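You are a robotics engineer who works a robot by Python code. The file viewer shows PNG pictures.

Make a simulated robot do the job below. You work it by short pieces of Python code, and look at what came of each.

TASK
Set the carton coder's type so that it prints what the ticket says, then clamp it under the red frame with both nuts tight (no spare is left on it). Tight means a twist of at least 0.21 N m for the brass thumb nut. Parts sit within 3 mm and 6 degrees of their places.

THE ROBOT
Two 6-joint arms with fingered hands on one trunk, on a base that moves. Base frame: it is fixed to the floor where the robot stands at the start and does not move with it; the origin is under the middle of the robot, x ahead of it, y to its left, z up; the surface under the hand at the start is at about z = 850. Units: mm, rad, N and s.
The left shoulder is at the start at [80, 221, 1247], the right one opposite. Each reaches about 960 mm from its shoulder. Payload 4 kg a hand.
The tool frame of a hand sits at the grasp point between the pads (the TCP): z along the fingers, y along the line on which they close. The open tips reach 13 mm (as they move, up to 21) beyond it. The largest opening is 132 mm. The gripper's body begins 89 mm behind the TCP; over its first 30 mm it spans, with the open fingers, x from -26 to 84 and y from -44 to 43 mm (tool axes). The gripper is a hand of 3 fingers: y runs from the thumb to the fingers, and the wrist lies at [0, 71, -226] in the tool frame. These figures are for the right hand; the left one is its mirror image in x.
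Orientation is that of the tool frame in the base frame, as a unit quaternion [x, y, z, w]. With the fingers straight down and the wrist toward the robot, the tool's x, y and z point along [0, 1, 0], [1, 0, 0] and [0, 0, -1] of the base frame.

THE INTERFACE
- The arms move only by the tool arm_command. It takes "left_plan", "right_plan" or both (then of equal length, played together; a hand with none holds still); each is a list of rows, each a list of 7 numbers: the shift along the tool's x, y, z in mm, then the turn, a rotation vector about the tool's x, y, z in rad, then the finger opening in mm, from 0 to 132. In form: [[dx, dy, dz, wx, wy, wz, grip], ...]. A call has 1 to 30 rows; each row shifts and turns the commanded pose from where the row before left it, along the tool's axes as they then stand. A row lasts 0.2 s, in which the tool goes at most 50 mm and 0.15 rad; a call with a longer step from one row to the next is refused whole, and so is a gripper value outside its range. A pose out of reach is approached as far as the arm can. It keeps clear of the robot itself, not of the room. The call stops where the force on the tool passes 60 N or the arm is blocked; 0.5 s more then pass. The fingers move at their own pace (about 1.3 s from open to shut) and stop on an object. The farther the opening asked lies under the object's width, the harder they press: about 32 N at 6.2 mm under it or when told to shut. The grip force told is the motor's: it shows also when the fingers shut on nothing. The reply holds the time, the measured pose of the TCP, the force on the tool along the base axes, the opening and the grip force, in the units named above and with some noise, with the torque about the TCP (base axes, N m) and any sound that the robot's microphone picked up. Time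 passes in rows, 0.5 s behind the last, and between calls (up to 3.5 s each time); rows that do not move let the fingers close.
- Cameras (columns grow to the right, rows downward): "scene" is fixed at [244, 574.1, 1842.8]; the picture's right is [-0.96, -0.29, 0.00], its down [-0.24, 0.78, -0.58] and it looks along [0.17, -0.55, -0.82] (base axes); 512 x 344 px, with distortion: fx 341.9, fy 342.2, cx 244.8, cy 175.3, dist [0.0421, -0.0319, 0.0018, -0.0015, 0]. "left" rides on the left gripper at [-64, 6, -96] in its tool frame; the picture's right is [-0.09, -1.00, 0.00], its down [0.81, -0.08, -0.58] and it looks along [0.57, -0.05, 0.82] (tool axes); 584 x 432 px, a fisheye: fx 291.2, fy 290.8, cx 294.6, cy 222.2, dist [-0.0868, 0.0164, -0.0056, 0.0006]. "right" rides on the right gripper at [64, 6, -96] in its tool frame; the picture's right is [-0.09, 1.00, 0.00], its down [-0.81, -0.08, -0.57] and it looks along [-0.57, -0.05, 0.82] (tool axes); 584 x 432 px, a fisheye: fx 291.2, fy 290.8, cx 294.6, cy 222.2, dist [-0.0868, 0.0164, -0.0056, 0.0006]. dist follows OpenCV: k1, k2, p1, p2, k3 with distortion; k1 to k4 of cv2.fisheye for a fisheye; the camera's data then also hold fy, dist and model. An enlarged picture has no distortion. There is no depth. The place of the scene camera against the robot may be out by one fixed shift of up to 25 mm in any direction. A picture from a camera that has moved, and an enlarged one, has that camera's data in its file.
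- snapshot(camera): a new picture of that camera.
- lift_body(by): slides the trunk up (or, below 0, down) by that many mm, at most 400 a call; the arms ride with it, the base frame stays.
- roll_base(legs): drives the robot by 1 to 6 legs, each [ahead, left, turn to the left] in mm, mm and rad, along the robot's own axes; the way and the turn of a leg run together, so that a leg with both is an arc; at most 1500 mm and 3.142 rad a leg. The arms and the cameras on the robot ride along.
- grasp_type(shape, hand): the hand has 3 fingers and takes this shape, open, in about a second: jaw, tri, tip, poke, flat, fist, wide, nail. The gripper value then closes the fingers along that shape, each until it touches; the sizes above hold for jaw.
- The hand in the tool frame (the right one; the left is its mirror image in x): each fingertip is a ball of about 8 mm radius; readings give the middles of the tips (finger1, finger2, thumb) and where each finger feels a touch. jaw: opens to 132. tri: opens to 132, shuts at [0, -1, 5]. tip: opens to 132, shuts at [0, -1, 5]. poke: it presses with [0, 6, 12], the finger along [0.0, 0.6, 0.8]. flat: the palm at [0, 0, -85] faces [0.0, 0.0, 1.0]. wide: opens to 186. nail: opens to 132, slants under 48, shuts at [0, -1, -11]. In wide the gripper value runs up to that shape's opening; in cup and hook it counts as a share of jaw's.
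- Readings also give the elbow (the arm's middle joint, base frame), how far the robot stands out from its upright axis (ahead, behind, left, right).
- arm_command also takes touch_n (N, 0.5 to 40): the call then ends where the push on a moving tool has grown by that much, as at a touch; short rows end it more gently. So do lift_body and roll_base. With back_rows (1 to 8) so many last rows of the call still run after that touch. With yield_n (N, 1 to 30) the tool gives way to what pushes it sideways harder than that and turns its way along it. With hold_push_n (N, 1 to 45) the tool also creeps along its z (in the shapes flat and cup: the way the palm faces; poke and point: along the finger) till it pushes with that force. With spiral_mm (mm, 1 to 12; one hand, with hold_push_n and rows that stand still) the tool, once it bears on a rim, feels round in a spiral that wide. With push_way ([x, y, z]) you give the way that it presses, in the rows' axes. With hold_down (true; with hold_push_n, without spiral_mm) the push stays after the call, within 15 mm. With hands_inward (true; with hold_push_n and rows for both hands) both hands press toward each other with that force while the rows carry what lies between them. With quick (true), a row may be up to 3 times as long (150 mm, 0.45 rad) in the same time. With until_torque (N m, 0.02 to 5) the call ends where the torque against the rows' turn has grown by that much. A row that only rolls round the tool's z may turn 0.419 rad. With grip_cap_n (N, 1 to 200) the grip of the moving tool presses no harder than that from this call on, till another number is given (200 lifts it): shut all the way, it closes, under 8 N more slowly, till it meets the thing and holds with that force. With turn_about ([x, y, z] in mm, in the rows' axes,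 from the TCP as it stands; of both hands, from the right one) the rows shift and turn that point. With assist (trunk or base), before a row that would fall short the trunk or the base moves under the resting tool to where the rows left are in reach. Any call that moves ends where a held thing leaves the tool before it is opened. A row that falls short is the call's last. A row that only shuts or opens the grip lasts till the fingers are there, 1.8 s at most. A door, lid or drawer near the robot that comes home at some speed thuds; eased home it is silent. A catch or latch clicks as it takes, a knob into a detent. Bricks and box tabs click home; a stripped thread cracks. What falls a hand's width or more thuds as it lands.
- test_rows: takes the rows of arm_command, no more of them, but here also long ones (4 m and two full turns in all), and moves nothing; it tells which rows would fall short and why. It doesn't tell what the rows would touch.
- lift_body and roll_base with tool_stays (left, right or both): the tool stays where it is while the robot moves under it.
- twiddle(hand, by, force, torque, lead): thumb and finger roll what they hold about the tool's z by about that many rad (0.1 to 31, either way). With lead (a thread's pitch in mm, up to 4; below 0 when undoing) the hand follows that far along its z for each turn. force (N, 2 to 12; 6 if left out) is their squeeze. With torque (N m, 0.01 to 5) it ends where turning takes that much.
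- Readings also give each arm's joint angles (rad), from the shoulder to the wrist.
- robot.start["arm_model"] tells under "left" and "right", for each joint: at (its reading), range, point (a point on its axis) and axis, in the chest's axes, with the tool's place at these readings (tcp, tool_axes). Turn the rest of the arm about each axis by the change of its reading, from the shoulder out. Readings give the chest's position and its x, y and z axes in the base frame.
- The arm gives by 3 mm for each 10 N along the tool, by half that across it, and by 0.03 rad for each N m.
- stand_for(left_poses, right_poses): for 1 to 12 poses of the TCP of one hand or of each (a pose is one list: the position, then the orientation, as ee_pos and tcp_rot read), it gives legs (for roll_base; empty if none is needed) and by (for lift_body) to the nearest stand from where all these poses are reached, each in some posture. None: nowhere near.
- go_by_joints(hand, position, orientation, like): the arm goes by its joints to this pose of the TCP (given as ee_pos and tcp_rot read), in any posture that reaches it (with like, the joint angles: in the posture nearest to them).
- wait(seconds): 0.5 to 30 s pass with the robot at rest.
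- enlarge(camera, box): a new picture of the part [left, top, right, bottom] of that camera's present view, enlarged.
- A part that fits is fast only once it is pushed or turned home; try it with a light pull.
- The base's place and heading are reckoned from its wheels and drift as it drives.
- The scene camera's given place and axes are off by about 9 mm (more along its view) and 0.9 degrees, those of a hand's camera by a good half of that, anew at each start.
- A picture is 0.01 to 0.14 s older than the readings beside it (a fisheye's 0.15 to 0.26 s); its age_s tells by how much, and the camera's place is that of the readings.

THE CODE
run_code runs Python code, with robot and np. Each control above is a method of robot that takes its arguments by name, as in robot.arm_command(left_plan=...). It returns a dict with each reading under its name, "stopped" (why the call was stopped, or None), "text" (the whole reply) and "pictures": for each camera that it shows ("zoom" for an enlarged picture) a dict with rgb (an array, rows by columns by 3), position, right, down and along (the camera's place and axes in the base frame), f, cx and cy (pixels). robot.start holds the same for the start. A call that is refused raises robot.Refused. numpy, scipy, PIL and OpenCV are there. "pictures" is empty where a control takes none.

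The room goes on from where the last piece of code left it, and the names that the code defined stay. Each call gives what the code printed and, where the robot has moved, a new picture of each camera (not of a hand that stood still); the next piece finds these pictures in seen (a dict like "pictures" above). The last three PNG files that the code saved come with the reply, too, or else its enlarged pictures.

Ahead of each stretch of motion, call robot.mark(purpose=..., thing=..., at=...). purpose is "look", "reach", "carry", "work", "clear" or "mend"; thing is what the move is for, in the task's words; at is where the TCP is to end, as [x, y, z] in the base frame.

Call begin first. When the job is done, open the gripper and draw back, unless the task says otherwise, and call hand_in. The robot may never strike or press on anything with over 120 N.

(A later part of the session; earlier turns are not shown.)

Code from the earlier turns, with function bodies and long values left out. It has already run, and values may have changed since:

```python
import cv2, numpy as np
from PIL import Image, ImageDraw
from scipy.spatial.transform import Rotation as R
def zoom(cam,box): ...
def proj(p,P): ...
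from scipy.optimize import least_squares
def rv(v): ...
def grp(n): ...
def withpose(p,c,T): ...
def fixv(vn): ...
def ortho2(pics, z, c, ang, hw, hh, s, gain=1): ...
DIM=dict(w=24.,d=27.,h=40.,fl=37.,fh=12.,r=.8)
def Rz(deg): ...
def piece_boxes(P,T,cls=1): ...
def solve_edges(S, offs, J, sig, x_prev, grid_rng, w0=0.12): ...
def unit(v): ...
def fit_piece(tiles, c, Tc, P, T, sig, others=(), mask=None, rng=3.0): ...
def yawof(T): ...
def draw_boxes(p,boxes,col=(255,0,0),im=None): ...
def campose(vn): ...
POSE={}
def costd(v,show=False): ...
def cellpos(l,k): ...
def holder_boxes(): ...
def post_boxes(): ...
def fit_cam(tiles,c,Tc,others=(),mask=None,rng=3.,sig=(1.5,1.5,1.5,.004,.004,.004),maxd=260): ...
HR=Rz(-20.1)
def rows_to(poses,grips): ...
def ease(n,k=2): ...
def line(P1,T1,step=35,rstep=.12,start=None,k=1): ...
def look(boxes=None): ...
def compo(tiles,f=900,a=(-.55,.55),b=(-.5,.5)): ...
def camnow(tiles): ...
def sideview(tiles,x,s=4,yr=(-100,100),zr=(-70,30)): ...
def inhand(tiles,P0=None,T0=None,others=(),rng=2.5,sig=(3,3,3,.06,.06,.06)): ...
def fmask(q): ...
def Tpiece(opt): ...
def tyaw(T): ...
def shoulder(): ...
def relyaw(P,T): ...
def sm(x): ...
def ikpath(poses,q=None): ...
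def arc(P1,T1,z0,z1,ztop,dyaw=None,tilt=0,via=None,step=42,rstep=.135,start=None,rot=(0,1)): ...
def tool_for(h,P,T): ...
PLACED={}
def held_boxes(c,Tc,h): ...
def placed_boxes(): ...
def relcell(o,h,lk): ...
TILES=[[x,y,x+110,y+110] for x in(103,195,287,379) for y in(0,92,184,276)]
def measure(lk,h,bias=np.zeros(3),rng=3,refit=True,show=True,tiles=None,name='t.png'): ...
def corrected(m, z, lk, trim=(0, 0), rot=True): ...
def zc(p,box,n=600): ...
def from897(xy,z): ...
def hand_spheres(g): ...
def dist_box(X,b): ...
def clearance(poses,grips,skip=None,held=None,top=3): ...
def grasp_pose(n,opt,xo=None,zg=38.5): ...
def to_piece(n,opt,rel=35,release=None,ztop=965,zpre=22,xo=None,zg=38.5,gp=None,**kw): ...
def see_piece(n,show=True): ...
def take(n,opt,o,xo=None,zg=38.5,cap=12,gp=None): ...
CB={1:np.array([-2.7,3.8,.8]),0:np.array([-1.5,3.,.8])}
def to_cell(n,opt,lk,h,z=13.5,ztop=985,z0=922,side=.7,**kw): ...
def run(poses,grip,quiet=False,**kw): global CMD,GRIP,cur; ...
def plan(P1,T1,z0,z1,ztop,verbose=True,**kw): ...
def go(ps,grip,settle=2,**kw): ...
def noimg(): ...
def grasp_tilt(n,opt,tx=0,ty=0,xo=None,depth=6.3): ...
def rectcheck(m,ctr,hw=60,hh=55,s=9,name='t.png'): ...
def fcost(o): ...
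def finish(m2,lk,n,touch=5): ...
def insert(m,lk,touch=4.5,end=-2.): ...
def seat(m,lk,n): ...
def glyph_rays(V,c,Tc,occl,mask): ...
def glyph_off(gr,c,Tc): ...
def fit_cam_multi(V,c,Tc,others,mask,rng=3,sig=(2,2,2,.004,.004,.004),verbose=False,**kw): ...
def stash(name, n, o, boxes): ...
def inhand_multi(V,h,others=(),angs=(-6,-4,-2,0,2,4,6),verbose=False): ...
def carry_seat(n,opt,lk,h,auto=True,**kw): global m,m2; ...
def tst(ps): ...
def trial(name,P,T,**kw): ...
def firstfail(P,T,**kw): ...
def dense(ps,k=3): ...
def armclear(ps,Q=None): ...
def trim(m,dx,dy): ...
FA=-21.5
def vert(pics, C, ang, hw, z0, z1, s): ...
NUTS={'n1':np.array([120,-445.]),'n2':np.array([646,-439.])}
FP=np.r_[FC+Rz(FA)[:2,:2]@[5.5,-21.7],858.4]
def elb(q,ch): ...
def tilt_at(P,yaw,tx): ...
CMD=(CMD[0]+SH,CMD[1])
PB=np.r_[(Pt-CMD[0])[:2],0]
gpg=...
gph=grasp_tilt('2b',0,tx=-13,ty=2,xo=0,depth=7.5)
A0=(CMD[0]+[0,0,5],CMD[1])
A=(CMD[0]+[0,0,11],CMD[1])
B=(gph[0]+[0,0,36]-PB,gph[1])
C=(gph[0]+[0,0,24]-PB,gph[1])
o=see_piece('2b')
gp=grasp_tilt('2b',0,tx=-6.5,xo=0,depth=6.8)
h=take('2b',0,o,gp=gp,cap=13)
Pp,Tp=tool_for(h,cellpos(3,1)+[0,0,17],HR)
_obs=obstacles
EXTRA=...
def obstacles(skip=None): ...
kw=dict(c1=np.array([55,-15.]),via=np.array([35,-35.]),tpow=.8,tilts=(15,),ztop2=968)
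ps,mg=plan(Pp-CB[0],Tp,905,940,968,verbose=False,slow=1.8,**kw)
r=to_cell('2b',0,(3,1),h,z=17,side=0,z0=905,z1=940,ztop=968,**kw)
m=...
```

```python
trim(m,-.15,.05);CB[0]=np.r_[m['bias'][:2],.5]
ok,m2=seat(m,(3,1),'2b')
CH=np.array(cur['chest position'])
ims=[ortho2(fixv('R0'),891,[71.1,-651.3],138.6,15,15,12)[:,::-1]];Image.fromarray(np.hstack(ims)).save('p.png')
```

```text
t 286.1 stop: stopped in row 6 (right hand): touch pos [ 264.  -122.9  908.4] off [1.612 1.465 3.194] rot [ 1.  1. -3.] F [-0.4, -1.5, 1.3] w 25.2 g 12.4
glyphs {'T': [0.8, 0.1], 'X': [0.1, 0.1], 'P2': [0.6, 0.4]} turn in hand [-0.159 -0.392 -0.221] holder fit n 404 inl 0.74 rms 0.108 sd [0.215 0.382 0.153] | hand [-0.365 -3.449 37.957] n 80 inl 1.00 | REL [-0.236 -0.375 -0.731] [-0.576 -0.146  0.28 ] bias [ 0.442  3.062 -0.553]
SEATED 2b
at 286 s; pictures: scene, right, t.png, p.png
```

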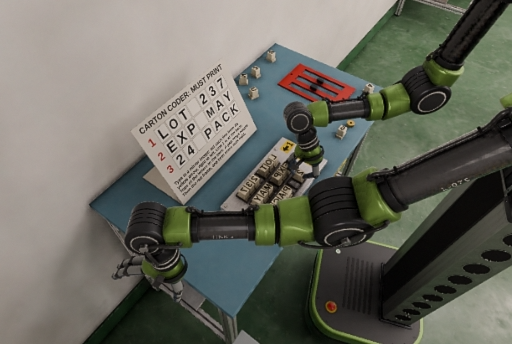

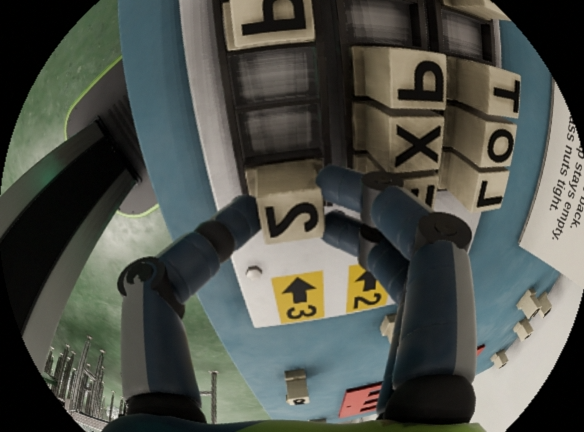

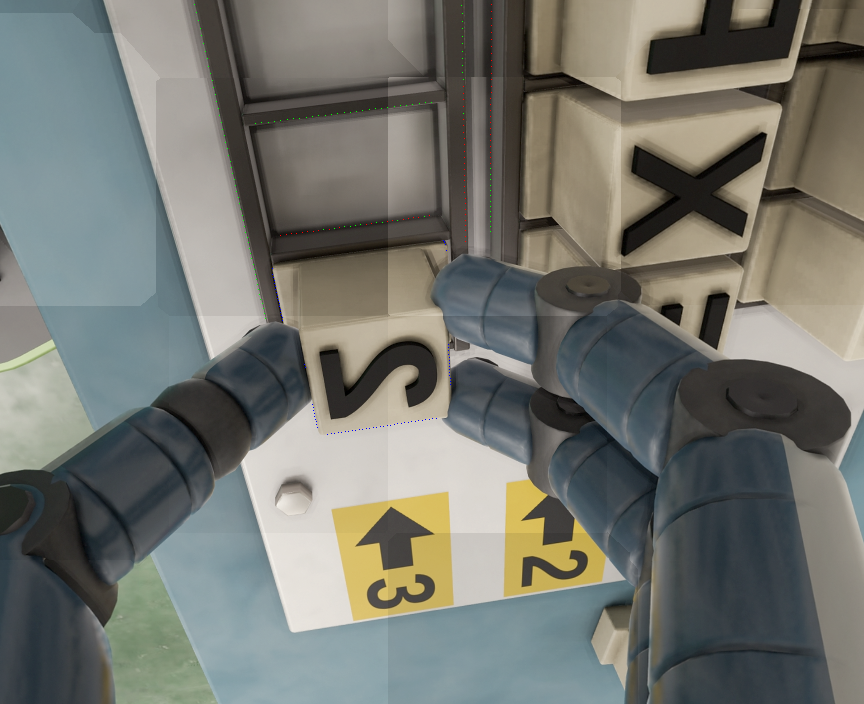

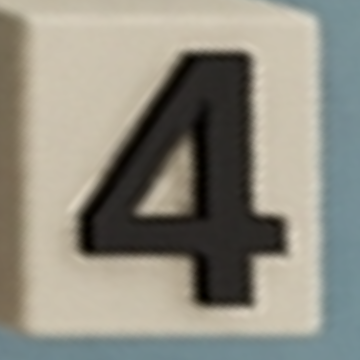

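```python
_hs=hand_spheres
def hand_spheres(g):
    S=_hs(g);k=np.clip((g-25)/19,0,1.5)
    return np.vstack([S,[[0,-(g/2+8)-1,12,4]],[[x,g/2+6+2*min(k,1)-1,13,4] for x in(12.5,-12.5)]])
PB=np.array([1.,0.5,0.])
gph=grasp_tilt('4',1,tx=-11,ty=-3,xo=.5,depth=7)
r=to_piece('4',1,release='2',rel=31,gp=gph,ztop=968,ztop2=960,z0=928,z1=925,zpre=25,via=np.array([50,-30.]),tpow=.8,tilts=(6,10,15),slow=1.5)
if r:o=see_piece('4')
else:noimg()
```

```text
rows 18 dyaw -21 tilt 15 margin 0.05 at 16 max dq 0.15
clear [('4', 10.8), ('posts', 21.1), ('2b', 34.8)]
every row is in reach
t 292.7 stop: None pos [  66.6 -650.2  914.1] off [0.201 1.476 1.072] rot [2. 2. 2.] F [-0.2, -0.5, 0.5] w 39.6 g 0.1
4 seen [ 0.205  0.508 -0.623] dyaw -0.3 n 264 inl 0.99 rms 0.030
at 293 s; pictures: scene, right, p.png
```

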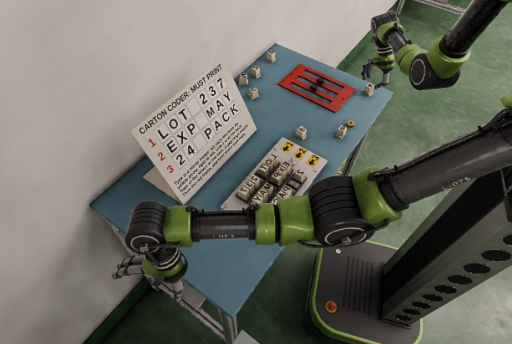

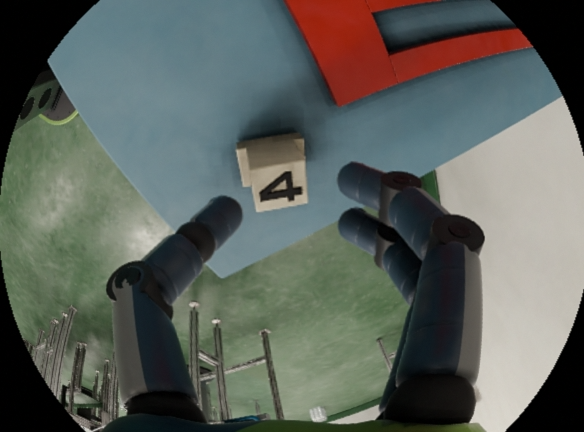

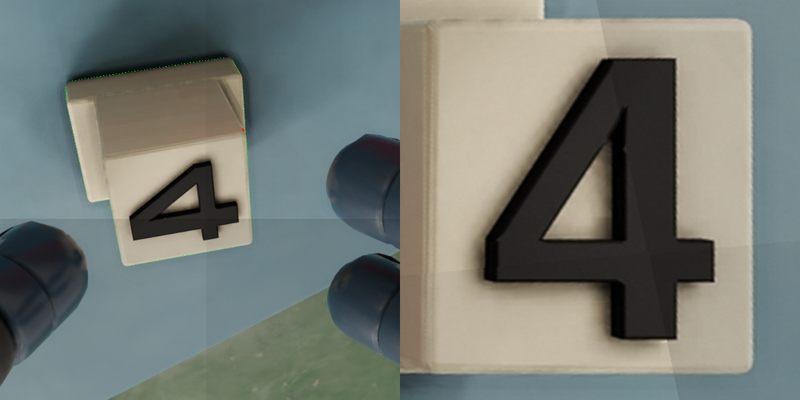

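```python
import inspect
import dis
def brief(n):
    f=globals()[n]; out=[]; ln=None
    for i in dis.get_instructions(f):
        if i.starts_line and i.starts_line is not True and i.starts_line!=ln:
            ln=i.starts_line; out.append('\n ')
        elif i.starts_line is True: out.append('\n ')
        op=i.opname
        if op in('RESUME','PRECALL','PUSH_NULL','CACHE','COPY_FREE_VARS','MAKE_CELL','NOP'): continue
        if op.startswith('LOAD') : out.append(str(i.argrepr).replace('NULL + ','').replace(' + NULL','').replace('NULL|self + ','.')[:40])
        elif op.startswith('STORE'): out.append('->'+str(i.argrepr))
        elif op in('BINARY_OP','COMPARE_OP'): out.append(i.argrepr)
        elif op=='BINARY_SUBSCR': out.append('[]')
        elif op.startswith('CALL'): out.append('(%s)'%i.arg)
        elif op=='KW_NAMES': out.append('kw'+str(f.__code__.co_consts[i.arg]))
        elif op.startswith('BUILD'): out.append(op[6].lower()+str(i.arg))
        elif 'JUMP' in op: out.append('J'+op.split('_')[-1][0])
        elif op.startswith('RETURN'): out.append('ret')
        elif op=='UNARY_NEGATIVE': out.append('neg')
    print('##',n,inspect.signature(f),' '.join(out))
for n in ['take','grasp_tilt','to_cell','carry_seat','seat','insert','finish','trim','corrected','go','run']: brief(n)
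```

```text
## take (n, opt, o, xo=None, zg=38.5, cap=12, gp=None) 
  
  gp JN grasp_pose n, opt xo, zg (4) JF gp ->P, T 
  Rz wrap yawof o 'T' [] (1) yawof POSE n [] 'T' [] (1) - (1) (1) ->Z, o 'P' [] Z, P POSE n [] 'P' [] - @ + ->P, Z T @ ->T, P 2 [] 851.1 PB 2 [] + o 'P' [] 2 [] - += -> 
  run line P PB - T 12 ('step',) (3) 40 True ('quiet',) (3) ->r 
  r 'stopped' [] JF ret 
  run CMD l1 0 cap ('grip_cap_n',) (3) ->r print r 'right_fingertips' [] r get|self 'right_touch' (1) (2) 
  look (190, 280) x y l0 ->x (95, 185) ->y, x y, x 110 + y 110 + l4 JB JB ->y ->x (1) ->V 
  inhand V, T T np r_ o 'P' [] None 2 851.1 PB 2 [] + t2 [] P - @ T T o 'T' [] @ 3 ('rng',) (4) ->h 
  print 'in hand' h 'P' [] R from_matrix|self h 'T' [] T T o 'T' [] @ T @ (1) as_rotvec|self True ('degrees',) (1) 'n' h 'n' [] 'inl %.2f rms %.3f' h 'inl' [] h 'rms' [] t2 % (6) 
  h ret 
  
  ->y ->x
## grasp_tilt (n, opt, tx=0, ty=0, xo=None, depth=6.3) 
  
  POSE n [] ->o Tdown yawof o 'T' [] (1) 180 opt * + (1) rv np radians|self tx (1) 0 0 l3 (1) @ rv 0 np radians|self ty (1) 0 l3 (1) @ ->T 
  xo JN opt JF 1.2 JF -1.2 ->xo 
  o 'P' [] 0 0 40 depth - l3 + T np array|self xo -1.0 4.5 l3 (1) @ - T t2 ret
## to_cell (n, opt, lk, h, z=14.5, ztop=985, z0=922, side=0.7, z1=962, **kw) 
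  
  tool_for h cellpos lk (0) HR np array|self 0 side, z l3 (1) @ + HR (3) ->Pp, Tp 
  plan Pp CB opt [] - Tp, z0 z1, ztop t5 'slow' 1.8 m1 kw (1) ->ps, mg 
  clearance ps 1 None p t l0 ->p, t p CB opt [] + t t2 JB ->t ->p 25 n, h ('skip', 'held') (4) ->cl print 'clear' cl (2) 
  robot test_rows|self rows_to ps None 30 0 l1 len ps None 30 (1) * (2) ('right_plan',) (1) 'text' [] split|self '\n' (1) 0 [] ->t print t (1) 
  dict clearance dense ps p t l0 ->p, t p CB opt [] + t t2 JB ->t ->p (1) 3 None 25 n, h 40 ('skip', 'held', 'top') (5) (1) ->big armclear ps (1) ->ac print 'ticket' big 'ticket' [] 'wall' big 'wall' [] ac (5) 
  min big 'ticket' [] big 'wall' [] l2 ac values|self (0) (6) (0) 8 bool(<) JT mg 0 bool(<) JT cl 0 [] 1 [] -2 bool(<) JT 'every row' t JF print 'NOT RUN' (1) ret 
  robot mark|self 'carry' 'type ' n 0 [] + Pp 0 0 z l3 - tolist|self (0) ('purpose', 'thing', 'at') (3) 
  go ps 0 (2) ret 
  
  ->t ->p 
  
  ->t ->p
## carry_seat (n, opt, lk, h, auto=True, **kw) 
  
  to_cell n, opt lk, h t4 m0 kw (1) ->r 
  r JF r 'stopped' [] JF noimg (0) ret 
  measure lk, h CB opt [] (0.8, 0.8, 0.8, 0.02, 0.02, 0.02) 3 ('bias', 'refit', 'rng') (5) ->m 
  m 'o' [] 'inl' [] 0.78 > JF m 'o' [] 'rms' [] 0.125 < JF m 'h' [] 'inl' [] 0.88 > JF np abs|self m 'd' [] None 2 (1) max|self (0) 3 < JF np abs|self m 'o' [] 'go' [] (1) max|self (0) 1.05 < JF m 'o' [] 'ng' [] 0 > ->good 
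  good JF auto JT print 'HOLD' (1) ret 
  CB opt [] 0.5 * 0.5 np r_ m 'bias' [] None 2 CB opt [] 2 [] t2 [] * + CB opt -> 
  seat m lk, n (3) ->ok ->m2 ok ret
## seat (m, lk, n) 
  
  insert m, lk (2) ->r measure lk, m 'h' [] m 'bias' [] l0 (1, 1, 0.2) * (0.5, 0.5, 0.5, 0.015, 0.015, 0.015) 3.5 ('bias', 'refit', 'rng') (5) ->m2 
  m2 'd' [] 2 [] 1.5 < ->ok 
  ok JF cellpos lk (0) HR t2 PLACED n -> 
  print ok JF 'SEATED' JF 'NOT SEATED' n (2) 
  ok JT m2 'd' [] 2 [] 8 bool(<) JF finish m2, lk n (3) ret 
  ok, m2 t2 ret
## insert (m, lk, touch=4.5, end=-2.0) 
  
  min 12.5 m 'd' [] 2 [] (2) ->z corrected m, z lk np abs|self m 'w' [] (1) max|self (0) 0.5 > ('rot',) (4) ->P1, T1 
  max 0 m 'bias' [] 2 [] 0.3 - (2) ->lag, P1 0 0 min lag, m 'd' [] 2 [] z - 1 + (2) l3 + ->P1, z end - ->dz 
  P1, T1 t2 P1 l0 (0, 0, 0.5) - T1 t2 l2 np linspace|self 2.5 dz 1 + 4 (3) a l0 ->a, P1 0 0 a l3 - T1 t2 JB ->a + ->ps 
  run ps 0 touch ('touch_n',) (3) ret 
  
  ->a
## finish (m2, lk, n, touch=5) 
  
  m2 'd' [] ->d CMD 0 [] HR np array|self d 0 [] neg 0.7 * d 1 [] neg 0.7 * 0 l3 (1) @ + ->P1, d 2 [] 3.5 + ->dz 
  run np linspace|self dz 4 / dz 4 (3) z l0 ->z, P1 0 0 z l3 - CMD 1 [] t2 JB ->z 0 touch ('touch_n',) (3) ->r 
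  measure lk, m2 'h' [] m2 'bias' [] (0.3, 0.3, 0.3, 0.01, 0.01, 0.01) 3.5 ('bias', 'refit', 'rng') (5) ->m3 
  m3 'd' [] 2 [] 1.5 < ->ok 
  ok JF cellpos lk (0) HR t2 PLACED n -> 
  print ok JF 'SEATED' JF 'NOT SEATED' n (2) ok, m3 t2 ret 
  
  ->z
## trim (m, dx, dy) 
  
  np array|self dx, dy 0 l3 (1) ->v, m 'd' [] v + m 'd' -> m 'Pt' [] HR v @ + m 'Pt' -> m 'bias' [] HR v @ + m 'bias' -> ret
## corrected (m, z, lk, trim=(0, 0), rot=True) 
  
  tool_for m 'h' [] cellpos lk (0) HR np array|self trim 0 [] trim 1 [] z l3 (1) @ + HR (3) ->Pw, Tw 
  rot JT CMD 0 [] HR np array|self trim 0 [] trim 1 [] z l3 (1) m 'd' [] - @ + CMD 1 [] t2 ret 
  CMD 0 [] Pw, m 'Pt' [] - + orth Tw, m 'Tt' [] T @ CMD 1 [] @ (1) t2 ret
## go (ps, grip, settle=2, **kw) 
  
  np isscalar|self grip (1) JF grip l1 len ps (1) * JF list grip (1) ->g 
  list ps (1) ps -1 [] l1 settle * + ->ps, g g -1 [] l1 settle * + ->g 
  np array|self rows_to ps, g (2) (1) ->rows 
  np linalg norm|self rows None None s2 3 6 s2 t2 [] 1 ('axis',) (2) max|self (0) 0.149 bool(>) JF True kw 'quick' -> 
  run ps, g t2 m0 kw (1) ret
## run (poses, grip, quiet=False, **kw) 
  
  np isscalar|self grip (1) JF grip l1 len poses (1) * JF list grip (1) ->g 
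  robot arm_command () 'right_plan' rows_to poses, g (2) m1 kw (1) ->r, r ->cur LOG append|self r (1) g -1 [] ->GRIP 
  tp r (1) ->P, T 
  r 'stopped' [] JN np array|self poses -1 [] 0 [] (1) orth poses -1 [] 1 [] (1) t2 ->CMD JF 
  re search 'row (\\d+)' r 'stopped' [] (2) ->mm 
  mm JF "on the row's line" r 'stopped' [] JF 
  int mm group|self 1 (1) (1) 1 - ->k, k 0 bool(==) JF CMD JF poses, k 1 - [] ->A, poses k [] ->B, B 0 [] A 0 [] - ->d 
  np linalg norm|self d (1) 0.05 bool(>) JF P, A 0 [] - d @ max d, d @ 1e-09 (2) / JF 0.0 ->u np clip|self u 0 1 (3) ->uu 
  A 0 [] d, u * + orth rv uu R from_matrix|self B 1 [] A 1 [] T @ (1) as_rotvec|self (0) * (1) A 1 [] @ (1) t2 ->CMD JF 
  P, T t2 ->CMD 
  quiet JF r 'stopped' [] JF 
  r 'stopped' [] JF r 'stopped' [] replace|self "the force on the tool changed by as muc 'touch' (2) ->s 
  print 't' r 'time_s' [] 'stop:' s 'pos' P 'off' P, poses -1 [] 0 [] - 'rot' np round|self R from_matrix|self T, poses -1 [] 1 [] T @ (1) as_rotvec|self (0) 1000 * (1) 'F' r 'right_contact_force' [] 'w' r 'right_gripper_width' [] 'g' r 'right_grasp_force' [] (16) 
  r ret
at 293 s; pictures: none, as the robot has not moved
```

```python
for n in ['plan','arc','measure','to_piece','tst']: brief(n)
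print('CH',CH)
for tx,ty in [(0,0),(-3,0),(-3,-3),(-6,-3),(-6,0)]:
    gp=grasp_tilt('4',1,tx=tx,ty=ty,xo=.5,depth=7)
    ps=line(gp[0],gp[1],12)
    res=ikpath(ps)
    print(tx,ty,gp[0],res[1] if isinstance(res,tuple) else res, tst(ps))
print(o['P'],yawof(o['T']),POSE['4']['P'],yawof(POSE['4']['T']))
```

```text
## plan (P1, T1, z0, z1, ztop, verbose=True, tilts=(0, 6, 12, 18, 25, 32), **kw) 
  
  CMD ->P0, T0 P0 shoulder (0) - ->d0 np array|self P1 (1) shoulder (0) - ->d1 
  relyaw np array|self P1 (1) T1 (2) relyaw P0, T0 (2) - wrap np degrees|self np arctan2|self d1 1 [] d1 0 [] (2) np arctan2|self d0 1 [] d0 0 [] (2) - (1) (1) + ->dy 
  None ->best 
  tilts ->tilt 
  (0.135, 0.16, 0.19, 0.22, 0.25) ->rs 
  arc P1, T1 z0, z1 ztop t5 dy, tilt rs ('dyaw', 'tilt', 'rstep') c3 kw (1) ->ps 
  len ps (1) 28 bool(<=) JT JB JF 
  
  ikpath ps (1) ->Q Q None None s2 7 t2 [] min|self (0) ->mg 
  best JN mg best 0 [] 0.025 + bool(>) JF mg tilt ps Q t4 ->best 
  mg min 0.08 Q (-1, 7) [] 0.01 - Q (0, 7) [] 0.01 - (3) bool(>=) JT JB mg 0 bool(>) JT JB JF 
  
  best ->mg ->tilt ->ps ->Q 
  verbose JF print 'rows' len ps (1) 'dyaw' round dy (1) 'tilt' tilt 'margin' round mg 2 (2) 'at' int Q None None s2 7 t2 [] argmin|self (0) (1) 'max dq %.2f' np abs|self np diff|self Q None None s2 None 7 s2 t2 [] 0 ('axis',) (2) (1) max|self (0) % (11) 
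  ps mg t2 ret
## arc (P1, T1, z0, z1, ztop, dyaw=None, tilt=0, via=None, step=42, rstep=0.135, start=None, rot=(0, 1), slow=1, c1=(0, 0), c2=(0, 0), ztop2=None, tpow=None) 
  
  start JN CMD JF start ->P0 ->T0 np array|self P1 float (2) ->P1 
  np r_ P0 None 2 max z0 P0 2 [] (2) t2 [] ->A np r_ P1 None 2 max z1, P1 2 [] (2) t2 [] ->B 
  tyaw T0 (1) tyaw T1 (1) ->y1 ->y0 
  dyaw JN wrap y1 y0 - (1) ->dyaw 
  R from_matrix|self Tdown y0 (1) T T0 @ (1) as_rotvec|self (0) ->E0 R from_matrix|self Tdown y1 (1) T T1 @ (1) as_rotvec|self (0) ->E1 
  np linspace|self 0 1 20 (3) None -1 u l0 ->u P0 A P0 - u * + T0 t2 JB ->D ->u 
  np r_ A None 2 c1 + ztop t2 [] ->C1 np r_ B None 2 c2 + ztop2 JN ztop JF ztop2 t2 [] ->C2 shoulder (0) ->sh 
  np linspace|self 0 1 160 (3) ->u 
  1 u - 3 ** A * 3 u * 1 u - 2 ** * C1 * + 3 u * u * 1 u - * C2 * + u 3 ** B * + ->p sm u rot 0 [] - rot 1 [] rot 0 [] - / (1) ->w np sin|self np pi w * (1) 2 ** ->b 
  via JN p np r_ via 0 t2 [] np sin|self np pi sm u (1) * (1) 2 ** * + ->p 
  unit p sh - None 2 (1) ->d np array|self d 1 [] d 0 [] neg 0 l3 (1) ->ax 
  D append|self p rv ax np radians|self tilt (1) * tpow JN np sin|self np pi w * (1) JF max 0 np sin|self np pi u * (1) (2) tpow ** * (1) Tdown y0 dyaw w * + (1) @ rv E0 E1 E0 - w * + (1) @ t2 (1) JB 
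  
  D np linspace|self 0 1 20 (3) 1 None u l0 ->u B P1 B - u * + T1 t2 JB ->u += ->D 
  np array|self D p _ l0 ->p ->_ p JB ->_ ->p (1) ->Ps R from_matrix|self np array|self D _ t l0 ->_ ->t t JB ->t ->_ (1) (1) ->Rs 
  np linalg norm|self np diff|self Ps 0 ('axis',) (2) 1 ('axis',) (2) ->dp Rs 1 None Rs None -1 inv|self (0) * magnitude|self (0) ->dr 
  np abs|self np diff|self Ps None None s2 2 t2 [] (1) (1) ->vert vert -19 None slow *= -> 
  np r_ 0 np cumsum|self np maximum|self np hypot|self dp step / vert 30 / (2) dr rstep / (2) 1e-09 + (1) t2 [] ->m 
  2 ->n 
  np diff|self np r_ 0 ease n 1 (2) t2 [] (1) max|self (0) m -1 [] * 1 bool(>) JF n 1 += ->n np diff|self np r_ 0 ease n 1 (2) t2 [] (1) max|self (0) m -1 [] * 1 bool(>) JF JB 
  0 ('Slerp',) ->Slerp 
  np minimum|self ease n 1 (2) m -1 [] * m -1 [] (2) ->s Slerp m Rs (2) s (1) as_matrix|self (0) ->Rm zip s Rm (2) a t i l0 ->a ->t np array|self range 3 (1) i l0 ->i np interp|self a m Ps None None s2 i t2 [] (3) JB ->i (1) t t2 JB ->out ->t ->a ->i 
  P1, T1 t2 out -1 -> out ret 
  
  ->u 
  
  ->u 
  
  ->_ ->p 
  
  ->t ->_ 
  
  ->i 
  
  ->i ->t ->a
## measure (lk, h, bias=array([0., 0., 0.]), rng=3, refit=True, show=True, tiles=None, name='t.png') 
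  
  tiles JN look TILES (1) JF tiles ->V 
  CMD 1 [] ->Tt CMD 0 [] bias + ->Pt, Pt Tt MP @ + Tt MR @ ->Tc, c 
  fit_cam_multi V, c Tc held_boxes c, Tc h (3) placed_boxes (0) + fmask rng (2, 2, 2, 0.004, 0.004, 0.004) ('rng', 'sig') (7) ->o 
  o 'Tc' [] MR T @ ->Tt, o 'c' [] Tt MP @ - ->Pt 
  refit JF 
  placed_boxes (0) holder_boxes (0) + C T Hh k l0 ->C, T ->Hh ->k Tt T C, Pt - @ Tt T T @ Hh k t4 JB ->oth ->Hh ->T ->C ->k 
  h ->h0 inhand V, h 'P' [] h 'T' [] oth 1.5 isinstance refit tuple (2) JF refit JF (1, 1, 1, 0.02, 0.02, 0.02) ('others', 'rng', 'sig') (6) ->h 
  h 'inl' [] 0.9 bool(<) JF 
  inhand_multi V h0 oth (-5, -2.5, 0, 2.5) ('angs',) (4) ->hb hb 'inl' [] h 'inl' [] bool(>) JF hb JF h ->h 
  print 'turn in hand' R from_matrix|self h 'T' [] h0 'T' [] T @ (1) as_rotvec|self True ('degrees',) (1) ' ' ('end',) (3) 
  relcell o, h lk (3) ->d ->w ->Pt, Tt 
  print 'holder fit n' o 'n' [] 'inl %.2f rms %.3f' o 'inl' [] o 'rms' [] t2 % 'sd' o 'sd' [] None 3 '| hand' h 'P' [] 'n' h 'n' [] 'inl %.2f' h 'inl' [] % '| REL' d w 'bias' Pt CMD 0 [] - (15) 
  show JF 
  withpose compo V 640 (-0.6, 0.75) (-0.6, 0.5) ('f', 'a', 'b') (4) o 'c' [] o 'Tc' [] (3) ->cp 255 cp 'rgb' [] 255.0 / 0.75 ** * astype|self np uint8 (1) cp 'rgb' -> 
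  mark cp 'rgb' [] proj cp o 'X' [] o 'ok' [] [] (2) (0, 255, 0) 0 (4) ->im mark im proj cp o 'X' [] o 'ok' [] [] (2) (255, 0, 0) 0 (4) ->im 
  refit JF 
  withpose cp MP MR (3) ->ch mark im proj ch h 'X' [] h 'ok' [] [] (2) (0, 0, 255) 0 (4) ->im mark im proj ch h 'X' [] h 'ok' [] [] (2) (255, 0, 255) 0 (4) ->im 
  Image fromarray|self im (1) save|self name (1) 
  dict o, h d w Pt, Tt Pt CMD 0 [] - V ('o', 'h', 'd', 'w', 'Pt', 'Tt', 'bias', (8) ret 
  
  ->k ->Hh ->T ->C
## to_piece (n, opt, rel=35, release=None, ztop=965, zpre=22, xo=None, zg=38.5, gp=None, z0=928, z1=918, **kw) 
  
  gp JN grasp_pose n, opt xo, zg (4) JF gp ->P, T 
  release JF 
  robot mark|self 'clear' 'type ' release + CMD 0 [] l0 (0, 0, 25) + tolist|self (0) ('purpose', 'thing', 'at') (3) 
  plan P 0 0 zpre l3 + PB - T, z0 z1, ztop t5 m0 kw (1) ->ps, mg 
  range len ps (1) (1) i l0 ->i i 2 bool(<) JF rel JF 42 JB ->g ->i 
  clearance ps 2 None g 2 None (2) ->cl print 'clear' cl (2) 
  robot test_rows|self rows_to ps None 30 g None 30 (2) ('right_plan',) (1) 'text' [] split|self '\n' (1) 0 [] ->t print t (1) 
  mg 0 bool(<) JT cl 0 [] 1 [] 2 bool(<) JT 'every row' t JF print 'NOT RUN' (1) ret 
  release JF run CMD l1 rel True ('quiet',) (3) 
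  robot mark|self 'reach' 'type ' n 0 [] + P tolist|self (0) ('purpose', 'thing', 'at') (3) 
  go ps g (2) ret 
  
  ->i
## tst (ps) 
  
  robot test_rows|self rows_to ps None 30 42 l1 len ps None 30 (1) * (2) ('right_plan',) (1) 'text' [] split|self '\n' (1) 0 [] None 230 ret
CH [-139.9  -58.9 1579.9]
0 0 [  67.898 -651.939  887.9  ] [[ 1.166  0.119  0.     1.352 -0.27  -1.942 -0.457  0.066]
 [ 1.159  0.171  0.     1.252 -0.279 -1.961 -0.455  0.046]
 [ 1.152  0.228  0.     1.139 -0.287 -1.973 -0.451  0.034]
 [ 1.149  0.26   0.     1.077 -0.291 -1.975 -0.447  0.032]] every row is in reach
-3 0 [  67.722 -651.781  887.946] [[ 1.168  0.113  0.     1.359 -0.267 -1.935 -0.458  0.072]
 [ 1.165  0.154  0.     1.279 -0.271 -1.945 -0.459  0.062]
 [ 1.161  0.197  0.     1.19  -0.274 -1.949 -0.458  0.058]
 [ 1.16   0.22   0.     1.142 -0.276 -1.949 -0.457  0.058]] every row is in reach
-3 -3 [  67.878 -651.605  887.966] [[ 1.163  0.111  0.     1.362 -0.271 -1.934 -0.45   0.073]
 [ 1.152  0.146  0.     1.287 -0.284 -1.941 -0.437  0.067]
 [ 1.14   0.185  0.     1.205 -0.296 -1.944 -0.422  0.063]
 [ 1.135  0.205  0.     1.161 -0.301 -1.944 -0.414  0.064]] every row is in reach
-6 -3 [  67.699 -651.445  888.   ] [[ 1.166  0.105  0.     1.37  -0.268 -1.928 -0.451  0.08 ]
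 [ 1.158  0.129  0.     1.312 -0.275 -1.923 -0.44   0.084]
 [ 1.15   0.155  0.     1.251 -0.282 -1.917 -0.428  0.09 ]
 [ 1.146  0.168  0.     1.219 -0.285 -1.913 -0.421  0.094]] every row is in reach
-6 0 [  67.543 -651.622  887.98 ] [[ 1.17   0.108  0.     1.367 -0.263 -1.929 -0.459  0.078]
 [ 1.171  0.136  0.     1.304 -0.262 -1.927 -0.462  0.08 ]
 [ 1.171  0.167  0.     1.236 -0.26  -1.923 -0.465  0.084]
 [ 1.172  0.183  0.     1.2   -0.26  -1.92  -0.466  0.087]] every row is in reach
[  67.691 -650.392  849.777] 137.87555162263 [  67.486 -650.9    850.4  ] 138.17865313322605
at 293 s; pictures: scene
```

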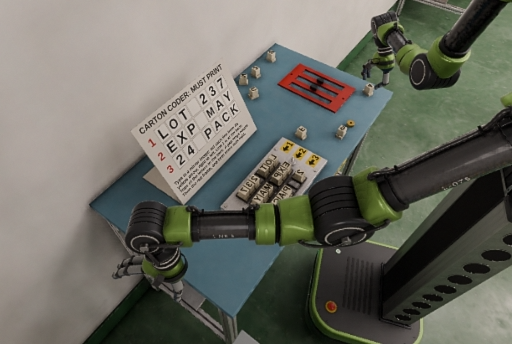

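```python
gp=grasp_tilt('4',1,tx=-3,ty=-3,xo=.5,depth=7)
robot.mark(purpose='reach',thing='type 4',at=gp[0].tolist())
h=take('4',1,o,gp=gp,cap=13)
CB[1]=np.array([0.5,3,0.5])
lk=(3,2)
Pp,Tp=tool_for(h,cellpos(*lk)+HR@np.array([0,1,46.]),HR)
print(Pp,tyaw(Tp))
for kw in [dict(z0=903,z1=960,ztop=985,tpow=.8,tilts=(15,22,28),c1=(55,-15),via=(40,-35)),dict(z0=903,z1=960,ztop=985,tpow=.8,tilts=(6,10,15,22,28),c1=(55,-15),via=(20,-20)),dict(z0=915,z1=960,ztop=985,tpow=.8,tilts=(6,10,15,22,28))]:
    kw=dict(kw)
    ps,mg=plan(Pp-CB[1],Tp,kw.pop('z0'),kw.pop('z1'),kw.pop('ztop'),slow=1.8,**kw)
    print(tst(ps),clearance(ps[1:],25,skip='4',held=h))
noimg()
```

```text
t 295.4 stop: None pos [  68.5 -651.   887.9] off [ 1.421  0.599 -0.766] rot [-1. -1. -2.] F [-0.4, -0.1, -0.2] w 21.7 g 13.0
[[11.3, 19.8, 5.0], [-11.3, 19.7, 5.1], [0.4, -19.4, 4.3]] [[12.3, 13.8, 4.6], [-12.7, 13.9, 4.8], [0.1, -13.3, 4.1]]
in hand [ 1.97  -1.796 38.3  ] [-0.165  0.262 -0.388] n 194 inl 1.00 rms 0.020
[273.884 -94.831 954.872] 159.50320277392137
rows 25 dyaw 202 tilt 15 margin 0.02 at 1 max dq 0.18
every row is in reach [('2b', 5.5), ('posts', 19.2), ('X', 21.6)]
rows 25 dyaw 202 tilt 15 margin 0.02 at 1 max dq 0.18
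every row is in reach [('2b', 5.5), ('posts', 20.8), ('X', 21.6)]
rows 26 dyaw 202 tilt 15 margin -0.01 at 1 max dq 0.18
right hand would fall short: row 2 (row 2: joint 5 at its end (1 is at the shoulder); short by 9.0 mm and 0.017 rad; another posture of the arm reaches the last pose; with assist the robot looks for a place from which the rows are [('2b', 5.5), ('X', 21.6), ('E', 21.6)]
at 295 s; pictures: scene, right
```

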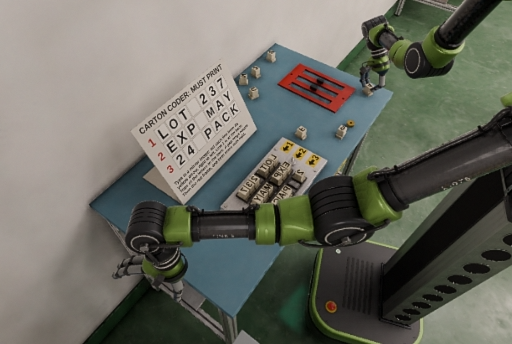

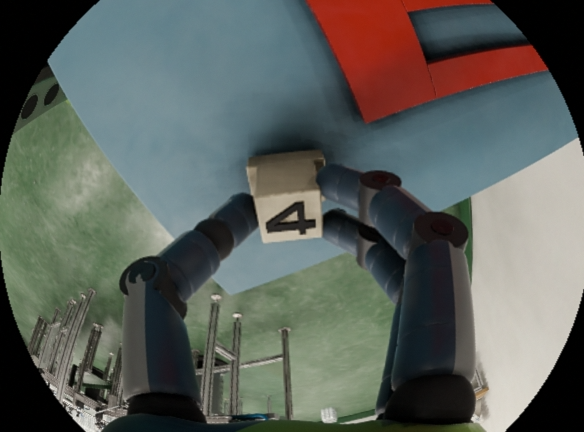

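```python
carry_seat('4',1,lk,h,auto=False,z=44,side=1,z0=903,z1=960,ztop=985,tpow=.8,tilts=(15,22,28),c1=(55,-15),via=(20,-20))
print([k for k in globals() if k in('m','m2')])
```

```text
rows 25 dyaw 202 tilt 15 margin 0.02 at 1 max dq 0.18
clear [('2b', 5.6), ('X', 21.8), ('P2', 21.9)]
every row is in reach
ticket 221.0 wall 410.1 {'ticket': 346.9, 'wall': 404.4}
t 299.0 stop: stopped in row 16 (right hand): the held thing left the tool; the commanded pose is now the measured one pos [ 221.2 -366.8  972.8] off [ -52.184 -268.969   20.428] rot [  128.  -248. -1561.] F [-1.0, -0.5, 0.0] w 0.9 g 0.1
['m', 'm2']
at 299 s; pictures: scene, right
```

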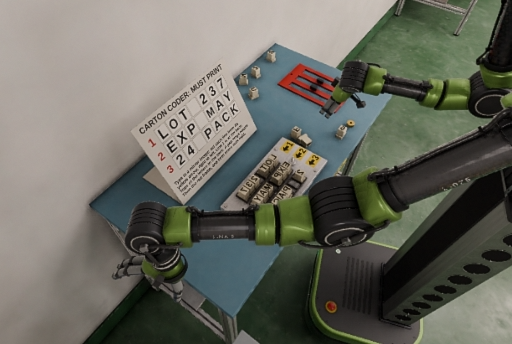

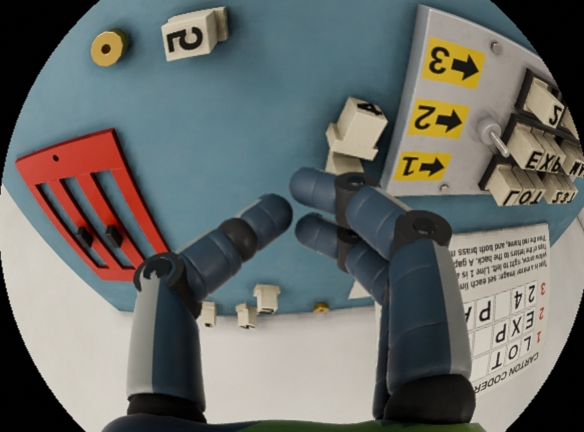

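```python
print(cur['text'][:1500])
z1=robot.enlarge(camera='right',box=[290,75,410,195])['pictures']['zoom']
z2=robot.enlarge(camera='scene',box=[270,105,340,165])['pictures']['zoom']
Image.fromarray(z1['rgb']).save('a.png'); Image.fromarray(z2['rgb']).save('b.png')
print({k:(np.round(v['P'],1),round(yawof(v['T']),1)) for k,v in POSE.items() if k not in PLACED})
```

```text
time_s: 299.0
left_ee_pos: [546.8, 380.8, 1037.0]
left_tcp_rot: [0.686, 0.684, 0.224, 0.104]
left_contact_force: [0.2, 0.0, -0.5]
left_moment: [0.04, 0.04, 0.04]
left_gripper_width: 131.8
left_grasp_force: 0.0
left_shape: jaw
left_fingertips: [[-12.8, 74.2, 5.1], [11.7, 74.1, 4.7], [-0.1, -75.2, 3.7]]
left_joint angles: [0.311, 0.641, 0.0, 0.935, -0.218, -1.749, -0.272]
left_elbow: [180.7, 235.9, 1305.2]
right_ee_pos: [221.2, -366.8, 972.8]
right_tcp_rot: [0.173, 0.972, 0.002, 0.156]
right_contact_force: [-1.0, -0.5, 0.0]
right_moment: [0.0, -0.02, -0.02]
right_gripper_width: 0.9
right_grasp_force: 0.1
right_shape: tri
right_fingertips: [[11.9, 8.7, 6.2], [-12.1, 9.5, 4.7], [-0.3, -9.0, 4.3]]
right_joint angles: [0.031, -0.38, 0.0, 1.981, -0.698, -1.555, -1.143]
right_elbow: [-169.8, -279.5, 1217.3]
right joints allow a turn about the tool's z of: [1.047, -1.396]
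trunk travel left (down, up): [-834.0, 6.0]
robot x, y, heading: [-142.4, -61.2, -0.005]
stands out: [770.0, 290.0, 465.0, 359.0]
chest position: [-141.0, -59.2, 1581.2]
chest axes: [[1.0, -0.0029, -0.0021], [0.0029, 1.0, -0.0004], [0.0021, 0.0004, 1.0]]
stopped in row 16 (right hand): the held thing left the tool; the commanded pose is now the measured one
{'5': (array([ 150.1, -380.9,  850.4]), -110.5), 'F': (array([ 295.5, -334.2,  850.4]), 151.2), 'U': (array([ 527.9, -498.8,  850.4]), -129.1), 'N': (array([ 591.8, -569. ,  850.4]), 11.6), '3b': (array([ 555.1, -632.2,  850.4]), 152.7), 'R': (array([ 516.9, -760.3,  850.4]), -27.9), '4': (array([  67.5, -650.9,  850.4]), 138.2)}
at 299 s; pictures: a.png, b.png
```

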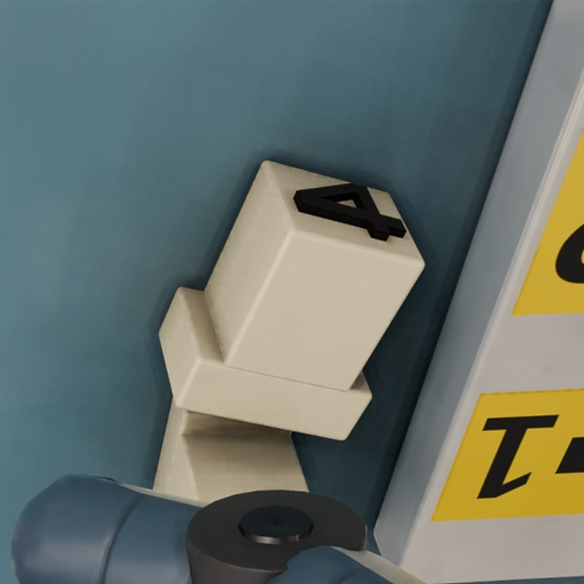

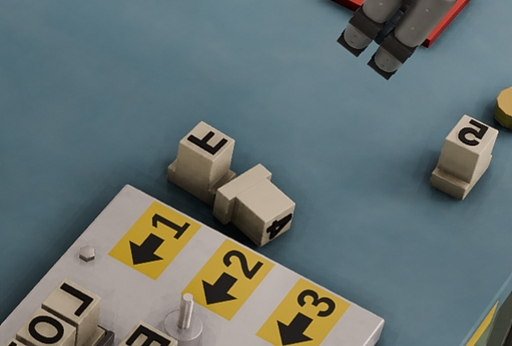

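```python
for n in ['piece_boxes','fit_piece','see_piece','camnow','look','inhand','hand_spheres','_hs','clearance','obstacles','_obs','draw_boxes','withpose']: brief(n)
print(TILES)
```

```text
## piece_boxes (P, T, cls=1) 
  
  DIM ->D, P T np array|self 0 0 D 'h' [] 2 / l3 (1) @ + T np array|self D 'd' [] D 'w' [] D 'h' [] l3 (1) 2 / cls t4 P, T np array|self 0 0 D 'fh' [] 2 / l3 (1) @ + T np array|self D 'fl' [] D 'w' [] D 'fh' [] l3 (1) 2 / cls t4 l2 ret
## fit_piece (tiles, c, Tc, P, T, sig, others=(), mask=None, rng=3.0) 
  
  np array|self P float (2) ->P, T copy|self (0) ->T np zeros|self 6 (1) ->tot np array|self sig float (2) ->sig 
  range 3 (1) ->it 
  piece_boxes P, T (2) ->bx, bx b l0 ->b box_edges c, b DIM 'r' [] 0.7 (4) JB ->E ->b zip E (0) z l0 ->z np concatenate|self z (1) JB ->z ->X ->D ->N ->K 
  cast c unit X N 0.7 * + c - (1) bx (3) ->_ ->ib ->_ ib 0 < ->ok 
  len others (1) JF 
  cast c unit X N 0.3 * + c - (1) others (3) ->t ->ib ->_ ok t np linalg norm|self X, c - 1 ('axis',) (2) 1 - > &= ->ok 
  cast c unit X N 0.3 * - c - (1) others (3) ->t ->ib ->_ ok t np linalg norm|self X, c - 1 ('axis',) (2) 1 - > &= ->ok 
  mask JN ok mask X, c - Tc @ (1) &= ->ok 
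  X ok [] D ok [] N ok [] ->N ->D ->X, it 0 bool(==) JF rng 1 + JF 1.5 ->R_ np arange|self R_ neg R_ 0.01 + 0.08 (3) ->offs 
  sample_prof tiles, c Tc, X D N offs (7) ->pr ->ok X ok [] D ok [] N ok [] pr ok [] t4 ->X ->D ->N ->pr 
  len X (1) 15 bool(<) JF ret 
  pr (Ellipsis, 0) [] 0.5 * pr (Ellipsis, 0) [] pr (Ellipsis, 2) [] - 2 * + ->f 
  np maximum|self 0 np gradient|self ndi gaussian_filter1d|self f 1 1 ('axis',) (3) 1 ('axis',) (2) neg 0.08 / (2) ->S 
  P, T None None s2 2 t2 [] 30 * + ->C np hstack|self N np cross|self X C - N (2) l2 (1) ->J 
  solve_edges S offs J sig, tot it 0 bool(==) JF rng JF 0 (6) ->x ->e ->inl ->sd tot x += ->tot 
  rv x 3 None (1) ->dR C x None 3 + dR P C - @ + ->P dR T @ ->T JB 
  
  dict P, T len X (1) float inl mean|self (0) (1) float np sqrt|self e inl [] 2 ** mean|self (0) (1) (1) sd X inl e N ('P', 'T', 'n', 'inl', 'rms', 'sd', 'X', (10) ret 
  
  ->b 
  
  ->z
## see_piece (n, show=True) 
  
  look (190, 280) x y l0 ->x (95, 185) ->y, x y, x 110 + y 110 + l4 JB JB ->y ->x (1) ->V 
  CMD 0 [] PB + CMD 1 [] ->Tt, Pt Pt, Tt MP @ + Tt MR @ ->Tc, c 
  fit_piece V, c Tc POSE n [] 'P' [] POSE n [] 'T' [] l0 (4, 4, 3, 0.002, 0.002, 0.06) fmask 4 ('mask', 'rng') (8) ->o 
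  print n 'seen' o 'P' [] POSE n [] 'P' [] - 'dyaw %.1f' wrap yawof o 'T' [] (1) yawof POSE n [] 'T' [] (1) - (1) % 'n' o 'n' [] 'inl %.2f rms %.3f' o 'inl' [] o 'rms' [] t2 % (7) 
  show JF 
  withpose compo V 1100 (-0.3, 0.25) (-0.4, 0.15) ('f', 'a', 'b') (4) c, Tc (3) ->cp 
  mark cp 'rgb' [] proj cp, o 'X' [] o 'ok' [] [] (2) (0, 255, 0) 0 (4) ->im mark im proj cp, o 'X' [] o 'ok' [] [] (2) (255, 0, 0) 1 (4) ->im 
  ortho2 V p l0 ->p withpose p, c Tc (3) JB ->p o 'P' [] 2 [] 40.9 + o 'P' [] yawof o 'T' [] (1) 15 15 im shape 0 [] 30 / 0.001 + (7) None im shape 0 [] s2 None None -1 s3 t2 [] ->face 
  Image fromarray|self np hstack|self im, face l2 (1) (1) resize|self (800, 400) (1) save|self 'p.png' (1) 
  V, o 'V' -> c, Tc t2 o 'cam' -> o ret 
  
  ->y ->x 
  
  ->p
## camnow (tiles) 
  
  avgpose tool_from_cam tiles 0 [] (1) tp cur (1) l2 (1) ->P, T P, T MP @ + T MR @ t2 ret
## look (boxes=None) 
  
  boxes JN (150, 240, 330) x y l0 ->x (90, 180, 270) ->y, x y, x 110 + y 110 + l4 JB JB ->boxes ->x ->y 
  boxes b l0 ->b zoom 'right' b (2) JB ->b ret 
  
  ->y ->x 
  
  ->b
## inhand (tiles, P0=None, T0=None, others=(), rng=2.5, sig=(3, 3, 3, 0.06, 0.06, 0.06)) 
  
  fit_piece tiles MP MR P0, T0 sig, others rng fmask ('others', 'rng', 'mask') (9) ret
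## hand_spheres (g) 
  
  _hs g (1) ->S np clip|self g 25 - 19 / 0 1.5 (3) ->k 
  np vstack|self S 0 g 2 / 8 + neg 1 - 12 4 l4 l1 (12.5, -12.5) x l0 ->x, x g 2 / 6 + 2 min k 1 (2) * + 1 - 13 4 l4 JB ->x l3 (1) ret 
  
  ->x
## _hs (g) 
  
  
  l0 ->S np clip|self g 25 - 19 / 0 1.5 (3) ->k 
  (6,) S t1 <code object cap at 0x7f0d534552c0, file ->cap 
  (12.5, -12.5) ->x 
  np array|self x, g 2 / 6 + 2 min k 1 (2) * + 4.8 l3 (1) ->t, t 0 17 -14 4 k * - l3 + ->j np array|self x max 52 2 k * + t 1 [] 8 + (2) -44 2 k * - l3 (1) ->m, cap t, j 8 8.5 (4) cap j, m 9 10.5 (4) cap m, x 30 -100 l3 11 12 (4) JB 
  
  np array|self 0 g 2 / 8 + neg 3.5 l3 (1) ->t, t 0 -15 4 k * + -19 3 k * - l3 + ->j np array|self 0 min -55 3 k * - t 1 [] 8 - (2) -43 3 k * - l3 (1) ->m, cap t, j 8 9 (4) cap j, m 9.5 11 (4) cap m l0 (0, -30, -100) 11 13 (4) 
  (-5, 30, 63) ->x 
  (-22, 22) ->y 
  (-108, -135) ->z S append|self x, y z 24 l4 (1) JB JB 
  JB 
  
  cap l0 (0, 15, -150) l0 (0, 71, -226) 48 55 4 (5) 
  np array|self S (1) ret
## clearance (poses, grips, skip=None, held=None, top=3) 
  
  
  obstacles skip (1) ->O m0 ->res 
  np isscalar|self grips (1) JF grips l1 len poses (1) * JF grips ->g l0 ->X l0 ->Rr 
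  zip poses, g (2) ->P, T ->gg 
  hand_spheres gg (1) ->S 
  held JN np vstack|self S (-19, 0, 19) a b z l0 ->a (-12.5, 12.5) ->b (0, 12) ->z l0 held 'P' [] held 'T' [] np array|self a, b z l3 (1) @ + 0 JB JB JB ->z ->b ->a l2 (1) ->S 
  X append|self P, S None None s2 None 3 s2 t2 [] T T @ + (1) Rr append|self S None None s2 3 t2 [] (1) JB 
  
  np vstack|self X (1) ->X np concatenate|self Rr (1) ->Rr 
  O items|self (0) ->n ->bs min Rr X t2 <code object <genexpr> at 0x7f0d533fefb0 bs (0) (1) res, n -> JB 
  sorted res items|self (0) <code object <lambda> at 0x7f0d52b92cd0, ('key',) (2) None top n v l0 ->n ->v n round v 1 (2) t2 JB ->v ->n ret 
  
  ->z ->b ->a 
  
  ->v ->n
## obstacles (skip=None) 
  
  _obs skip (1) ->O, O update|self EXTRA items|self (0) k v m0 ->k, v k, skip bool(!=) JT JB k, v JB ->v ->k (1) O ret 
  
  ->v ->k
## _obs (skip=None) 
  
  TICK TICK2 l2 WALL l1 post_boxes (0) ('ticket', 'wall', 'posts') c3 ->O 
  POSE items|self (0) ->n, o 
  n, skip bool(==) JF JB 
  n PLACED JF piece_boxes PLACED n [] (0) JF piece_boxes o 'P' [] o 'T' [] (2) O, n -> JB 
  
  O ret
## draw_boxes (p, boxes, col=(255, 0, 0), im=None) 
  
  np ascontiguousarray|self im JN p 'rgb' [] copy|self (0) JF im (1) ->im 
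  boxes ->C, T ->H, _ 
  np array|self (-1, 1) a b d l0 ->a (-1, 1) ->b (-1, 1) ->d, a b, d l3 JB JB JB ->d ->b ->a (1) H * T T @ C + ->V 
  V, p 'position' [] - p 'along' [] @ min|self (0) 5 bool(<) JF JB 
  proj p, V (2) ->uv 
  range 8 (1) ->i 
  (1, 2, 4) ->j 
  i, j & JF JB cv2 line|self im tuple <code object <genexpr> at 0x7f0d52b8b730 np round|self uv, i [] 16 * (1) (0) (1) tuple <code object <genexpr> at 0x7f0d52b8b330 np round|self uv, i j | [] 16 * (1) (0) (1) col 1 cv2 LINE_AA 4 (7) JB 
  JB 
  JB 
  
  im ret 
  
  ->d ->b ->a
## withpose (p, c, T) 
  
  dict p (1) ->q np array|self c (1) q 'position' -> T None None s2 0 t2 [] T None None s2 1 t2 [] T None None s2 2 t2 [] q 'right' -> q 'down' -> q 'along' -> q ret
[[103, 0, 213, 110], [103, 92, 213, 202], [103, 184, 213, 294], [103, 276, 213, 386], [195, 0, 305, 110], [195, 92, 305, 202], [195, 184, 305, 294], [195, 276, 305, 386], [287, 0, 397, 110], [287, 92, 397, 202], [287, 184, 397, 294], [287, 276, 397, 386], [379, 0, 489, 110], [379, 92, 489, 202], [379, 184, 489, 294], [379, 276, 489, 386]]
at 299 s; pictures: none, as the robot has not moved
```

```python
V=look([[290,75,410,195],[300,120,400,220]])
c,Tc=camnow(V); pz=withpose(V[0],c,Tc)
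print(DIM)
uv=np.array([(268,161),(388,192),(425,264),(294,231),(182,288),(160,333),(176,403),(200,361),(372,392),(345,439)],float)
best=None
for sy in (1,-1):
  for sx in (1,-1):
    # a: near side y=+sy*12.5 ; left x=-sx
    X=np.array([(-13.5,-12.5,40),(13.5,-12.5,40),(13.5,12.5,40),(-13.5,12.5,40),(-19,-12.5,12),(-19,-12.5,0),(-19,12.5,0),(-19,12.5,12),(19,12.5,12),(19,12.5,0)])*[sx,sy,1]
    for k in range(12):
        r0=R.random(random_state=k).as_rotvec()
        f=lambda v:(proj(pz,v[:3]+X@rv(v[3:]).T)-uv).ravel()
        s=least_squares(f,np.r_[265,-320,865,r0])
        if best is None or s.cost<best[0]: best=(s.cost,s.x,sx,sy)
print(best); P4=best[1][:3]; T4=rv(best[1][3:]); print(P4,T4)
o4=fit_piece(V,c,Tc,P4,T4,(3,3,3,.05,.05,.05),rng=2)
print(o4['P'],o4['T'],o4['inl'],o4['rms'],o4['n'])
cor=np.array([(a,b,z) for a,z in[(-19,0),(19,0),(-19,12),(19,12),(-13.5,40),(13.5,40)] for b in(-12.5,12.5)])
print(o4['P']+cor@o4['T'].T)
im=draw_boxes(pz,piece_boxes(o4['P'],o4['T'])); im=draw_boxes(pz,piece_boxes(POSE['F']['P'],POSE['F']['T']),(0,255,0),im)
Image.fromarray(im).save('a.png')
zs=zoom('scene',[270,105,340,165])
im=draw_boxes(zs,piece_boxes(o4['P'],o4['T'])); im=draw_boxes(zs,piece_boxes(POSE['F']['P'],POSE['F']['T']),(0,255,0),im); im=draw_boxes(zs,piece_boxes(POSE['5']['P'],POSE['5']['T']),(0,255,0),im)
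Image.fromarray(im).save('b.png')
```

```text
{'w': 25.1, 'd': 27.1, 'h': 40.05, 'fl': 38.1, 'fh': 12.1, 'r': 1.1}
(np.float64(38.591560797134036), array([ 293.087, -335.291,  858.781,   -1.163,    2.505,    2.514]), -1, 1)
[ 293.087 -335.291  858.781] [[-0.652 -0.006 -0.758]
 [-0.758 -0.006  0.652]
 [-0.009  1.    -0.   ]]
[ 288.878 -335.735  864.213] [[-0.653 -0.01  -0.757]
 [-0.757 -0.007  0.653]
 [-0.012  1.    -0.003]] 0.9896193771626297 0.03382038728576477 289
[[ 301.418 -321.267  851.939]
 [ 301.165 -321.44   876.937]
 [ 276.59  -350.031  851.49 ]
 [ 276.337 -350.204  876.488]
 [ 292.334 -313.426  851.902]
 [ 292.082 -313.599  876.9  ]
 [ 267.506 -342.19   851.452]
 [ 267.254 -342.362  876.45 ]
 [ 267.546 -299.292  851.749]
 [ 267.293 -299.465  876.747]
 [ 249.905 -319.73   851.429]
 [ 249.652 -319.903  876.428]]
at 299 s; pictures: a.png, b.png
```

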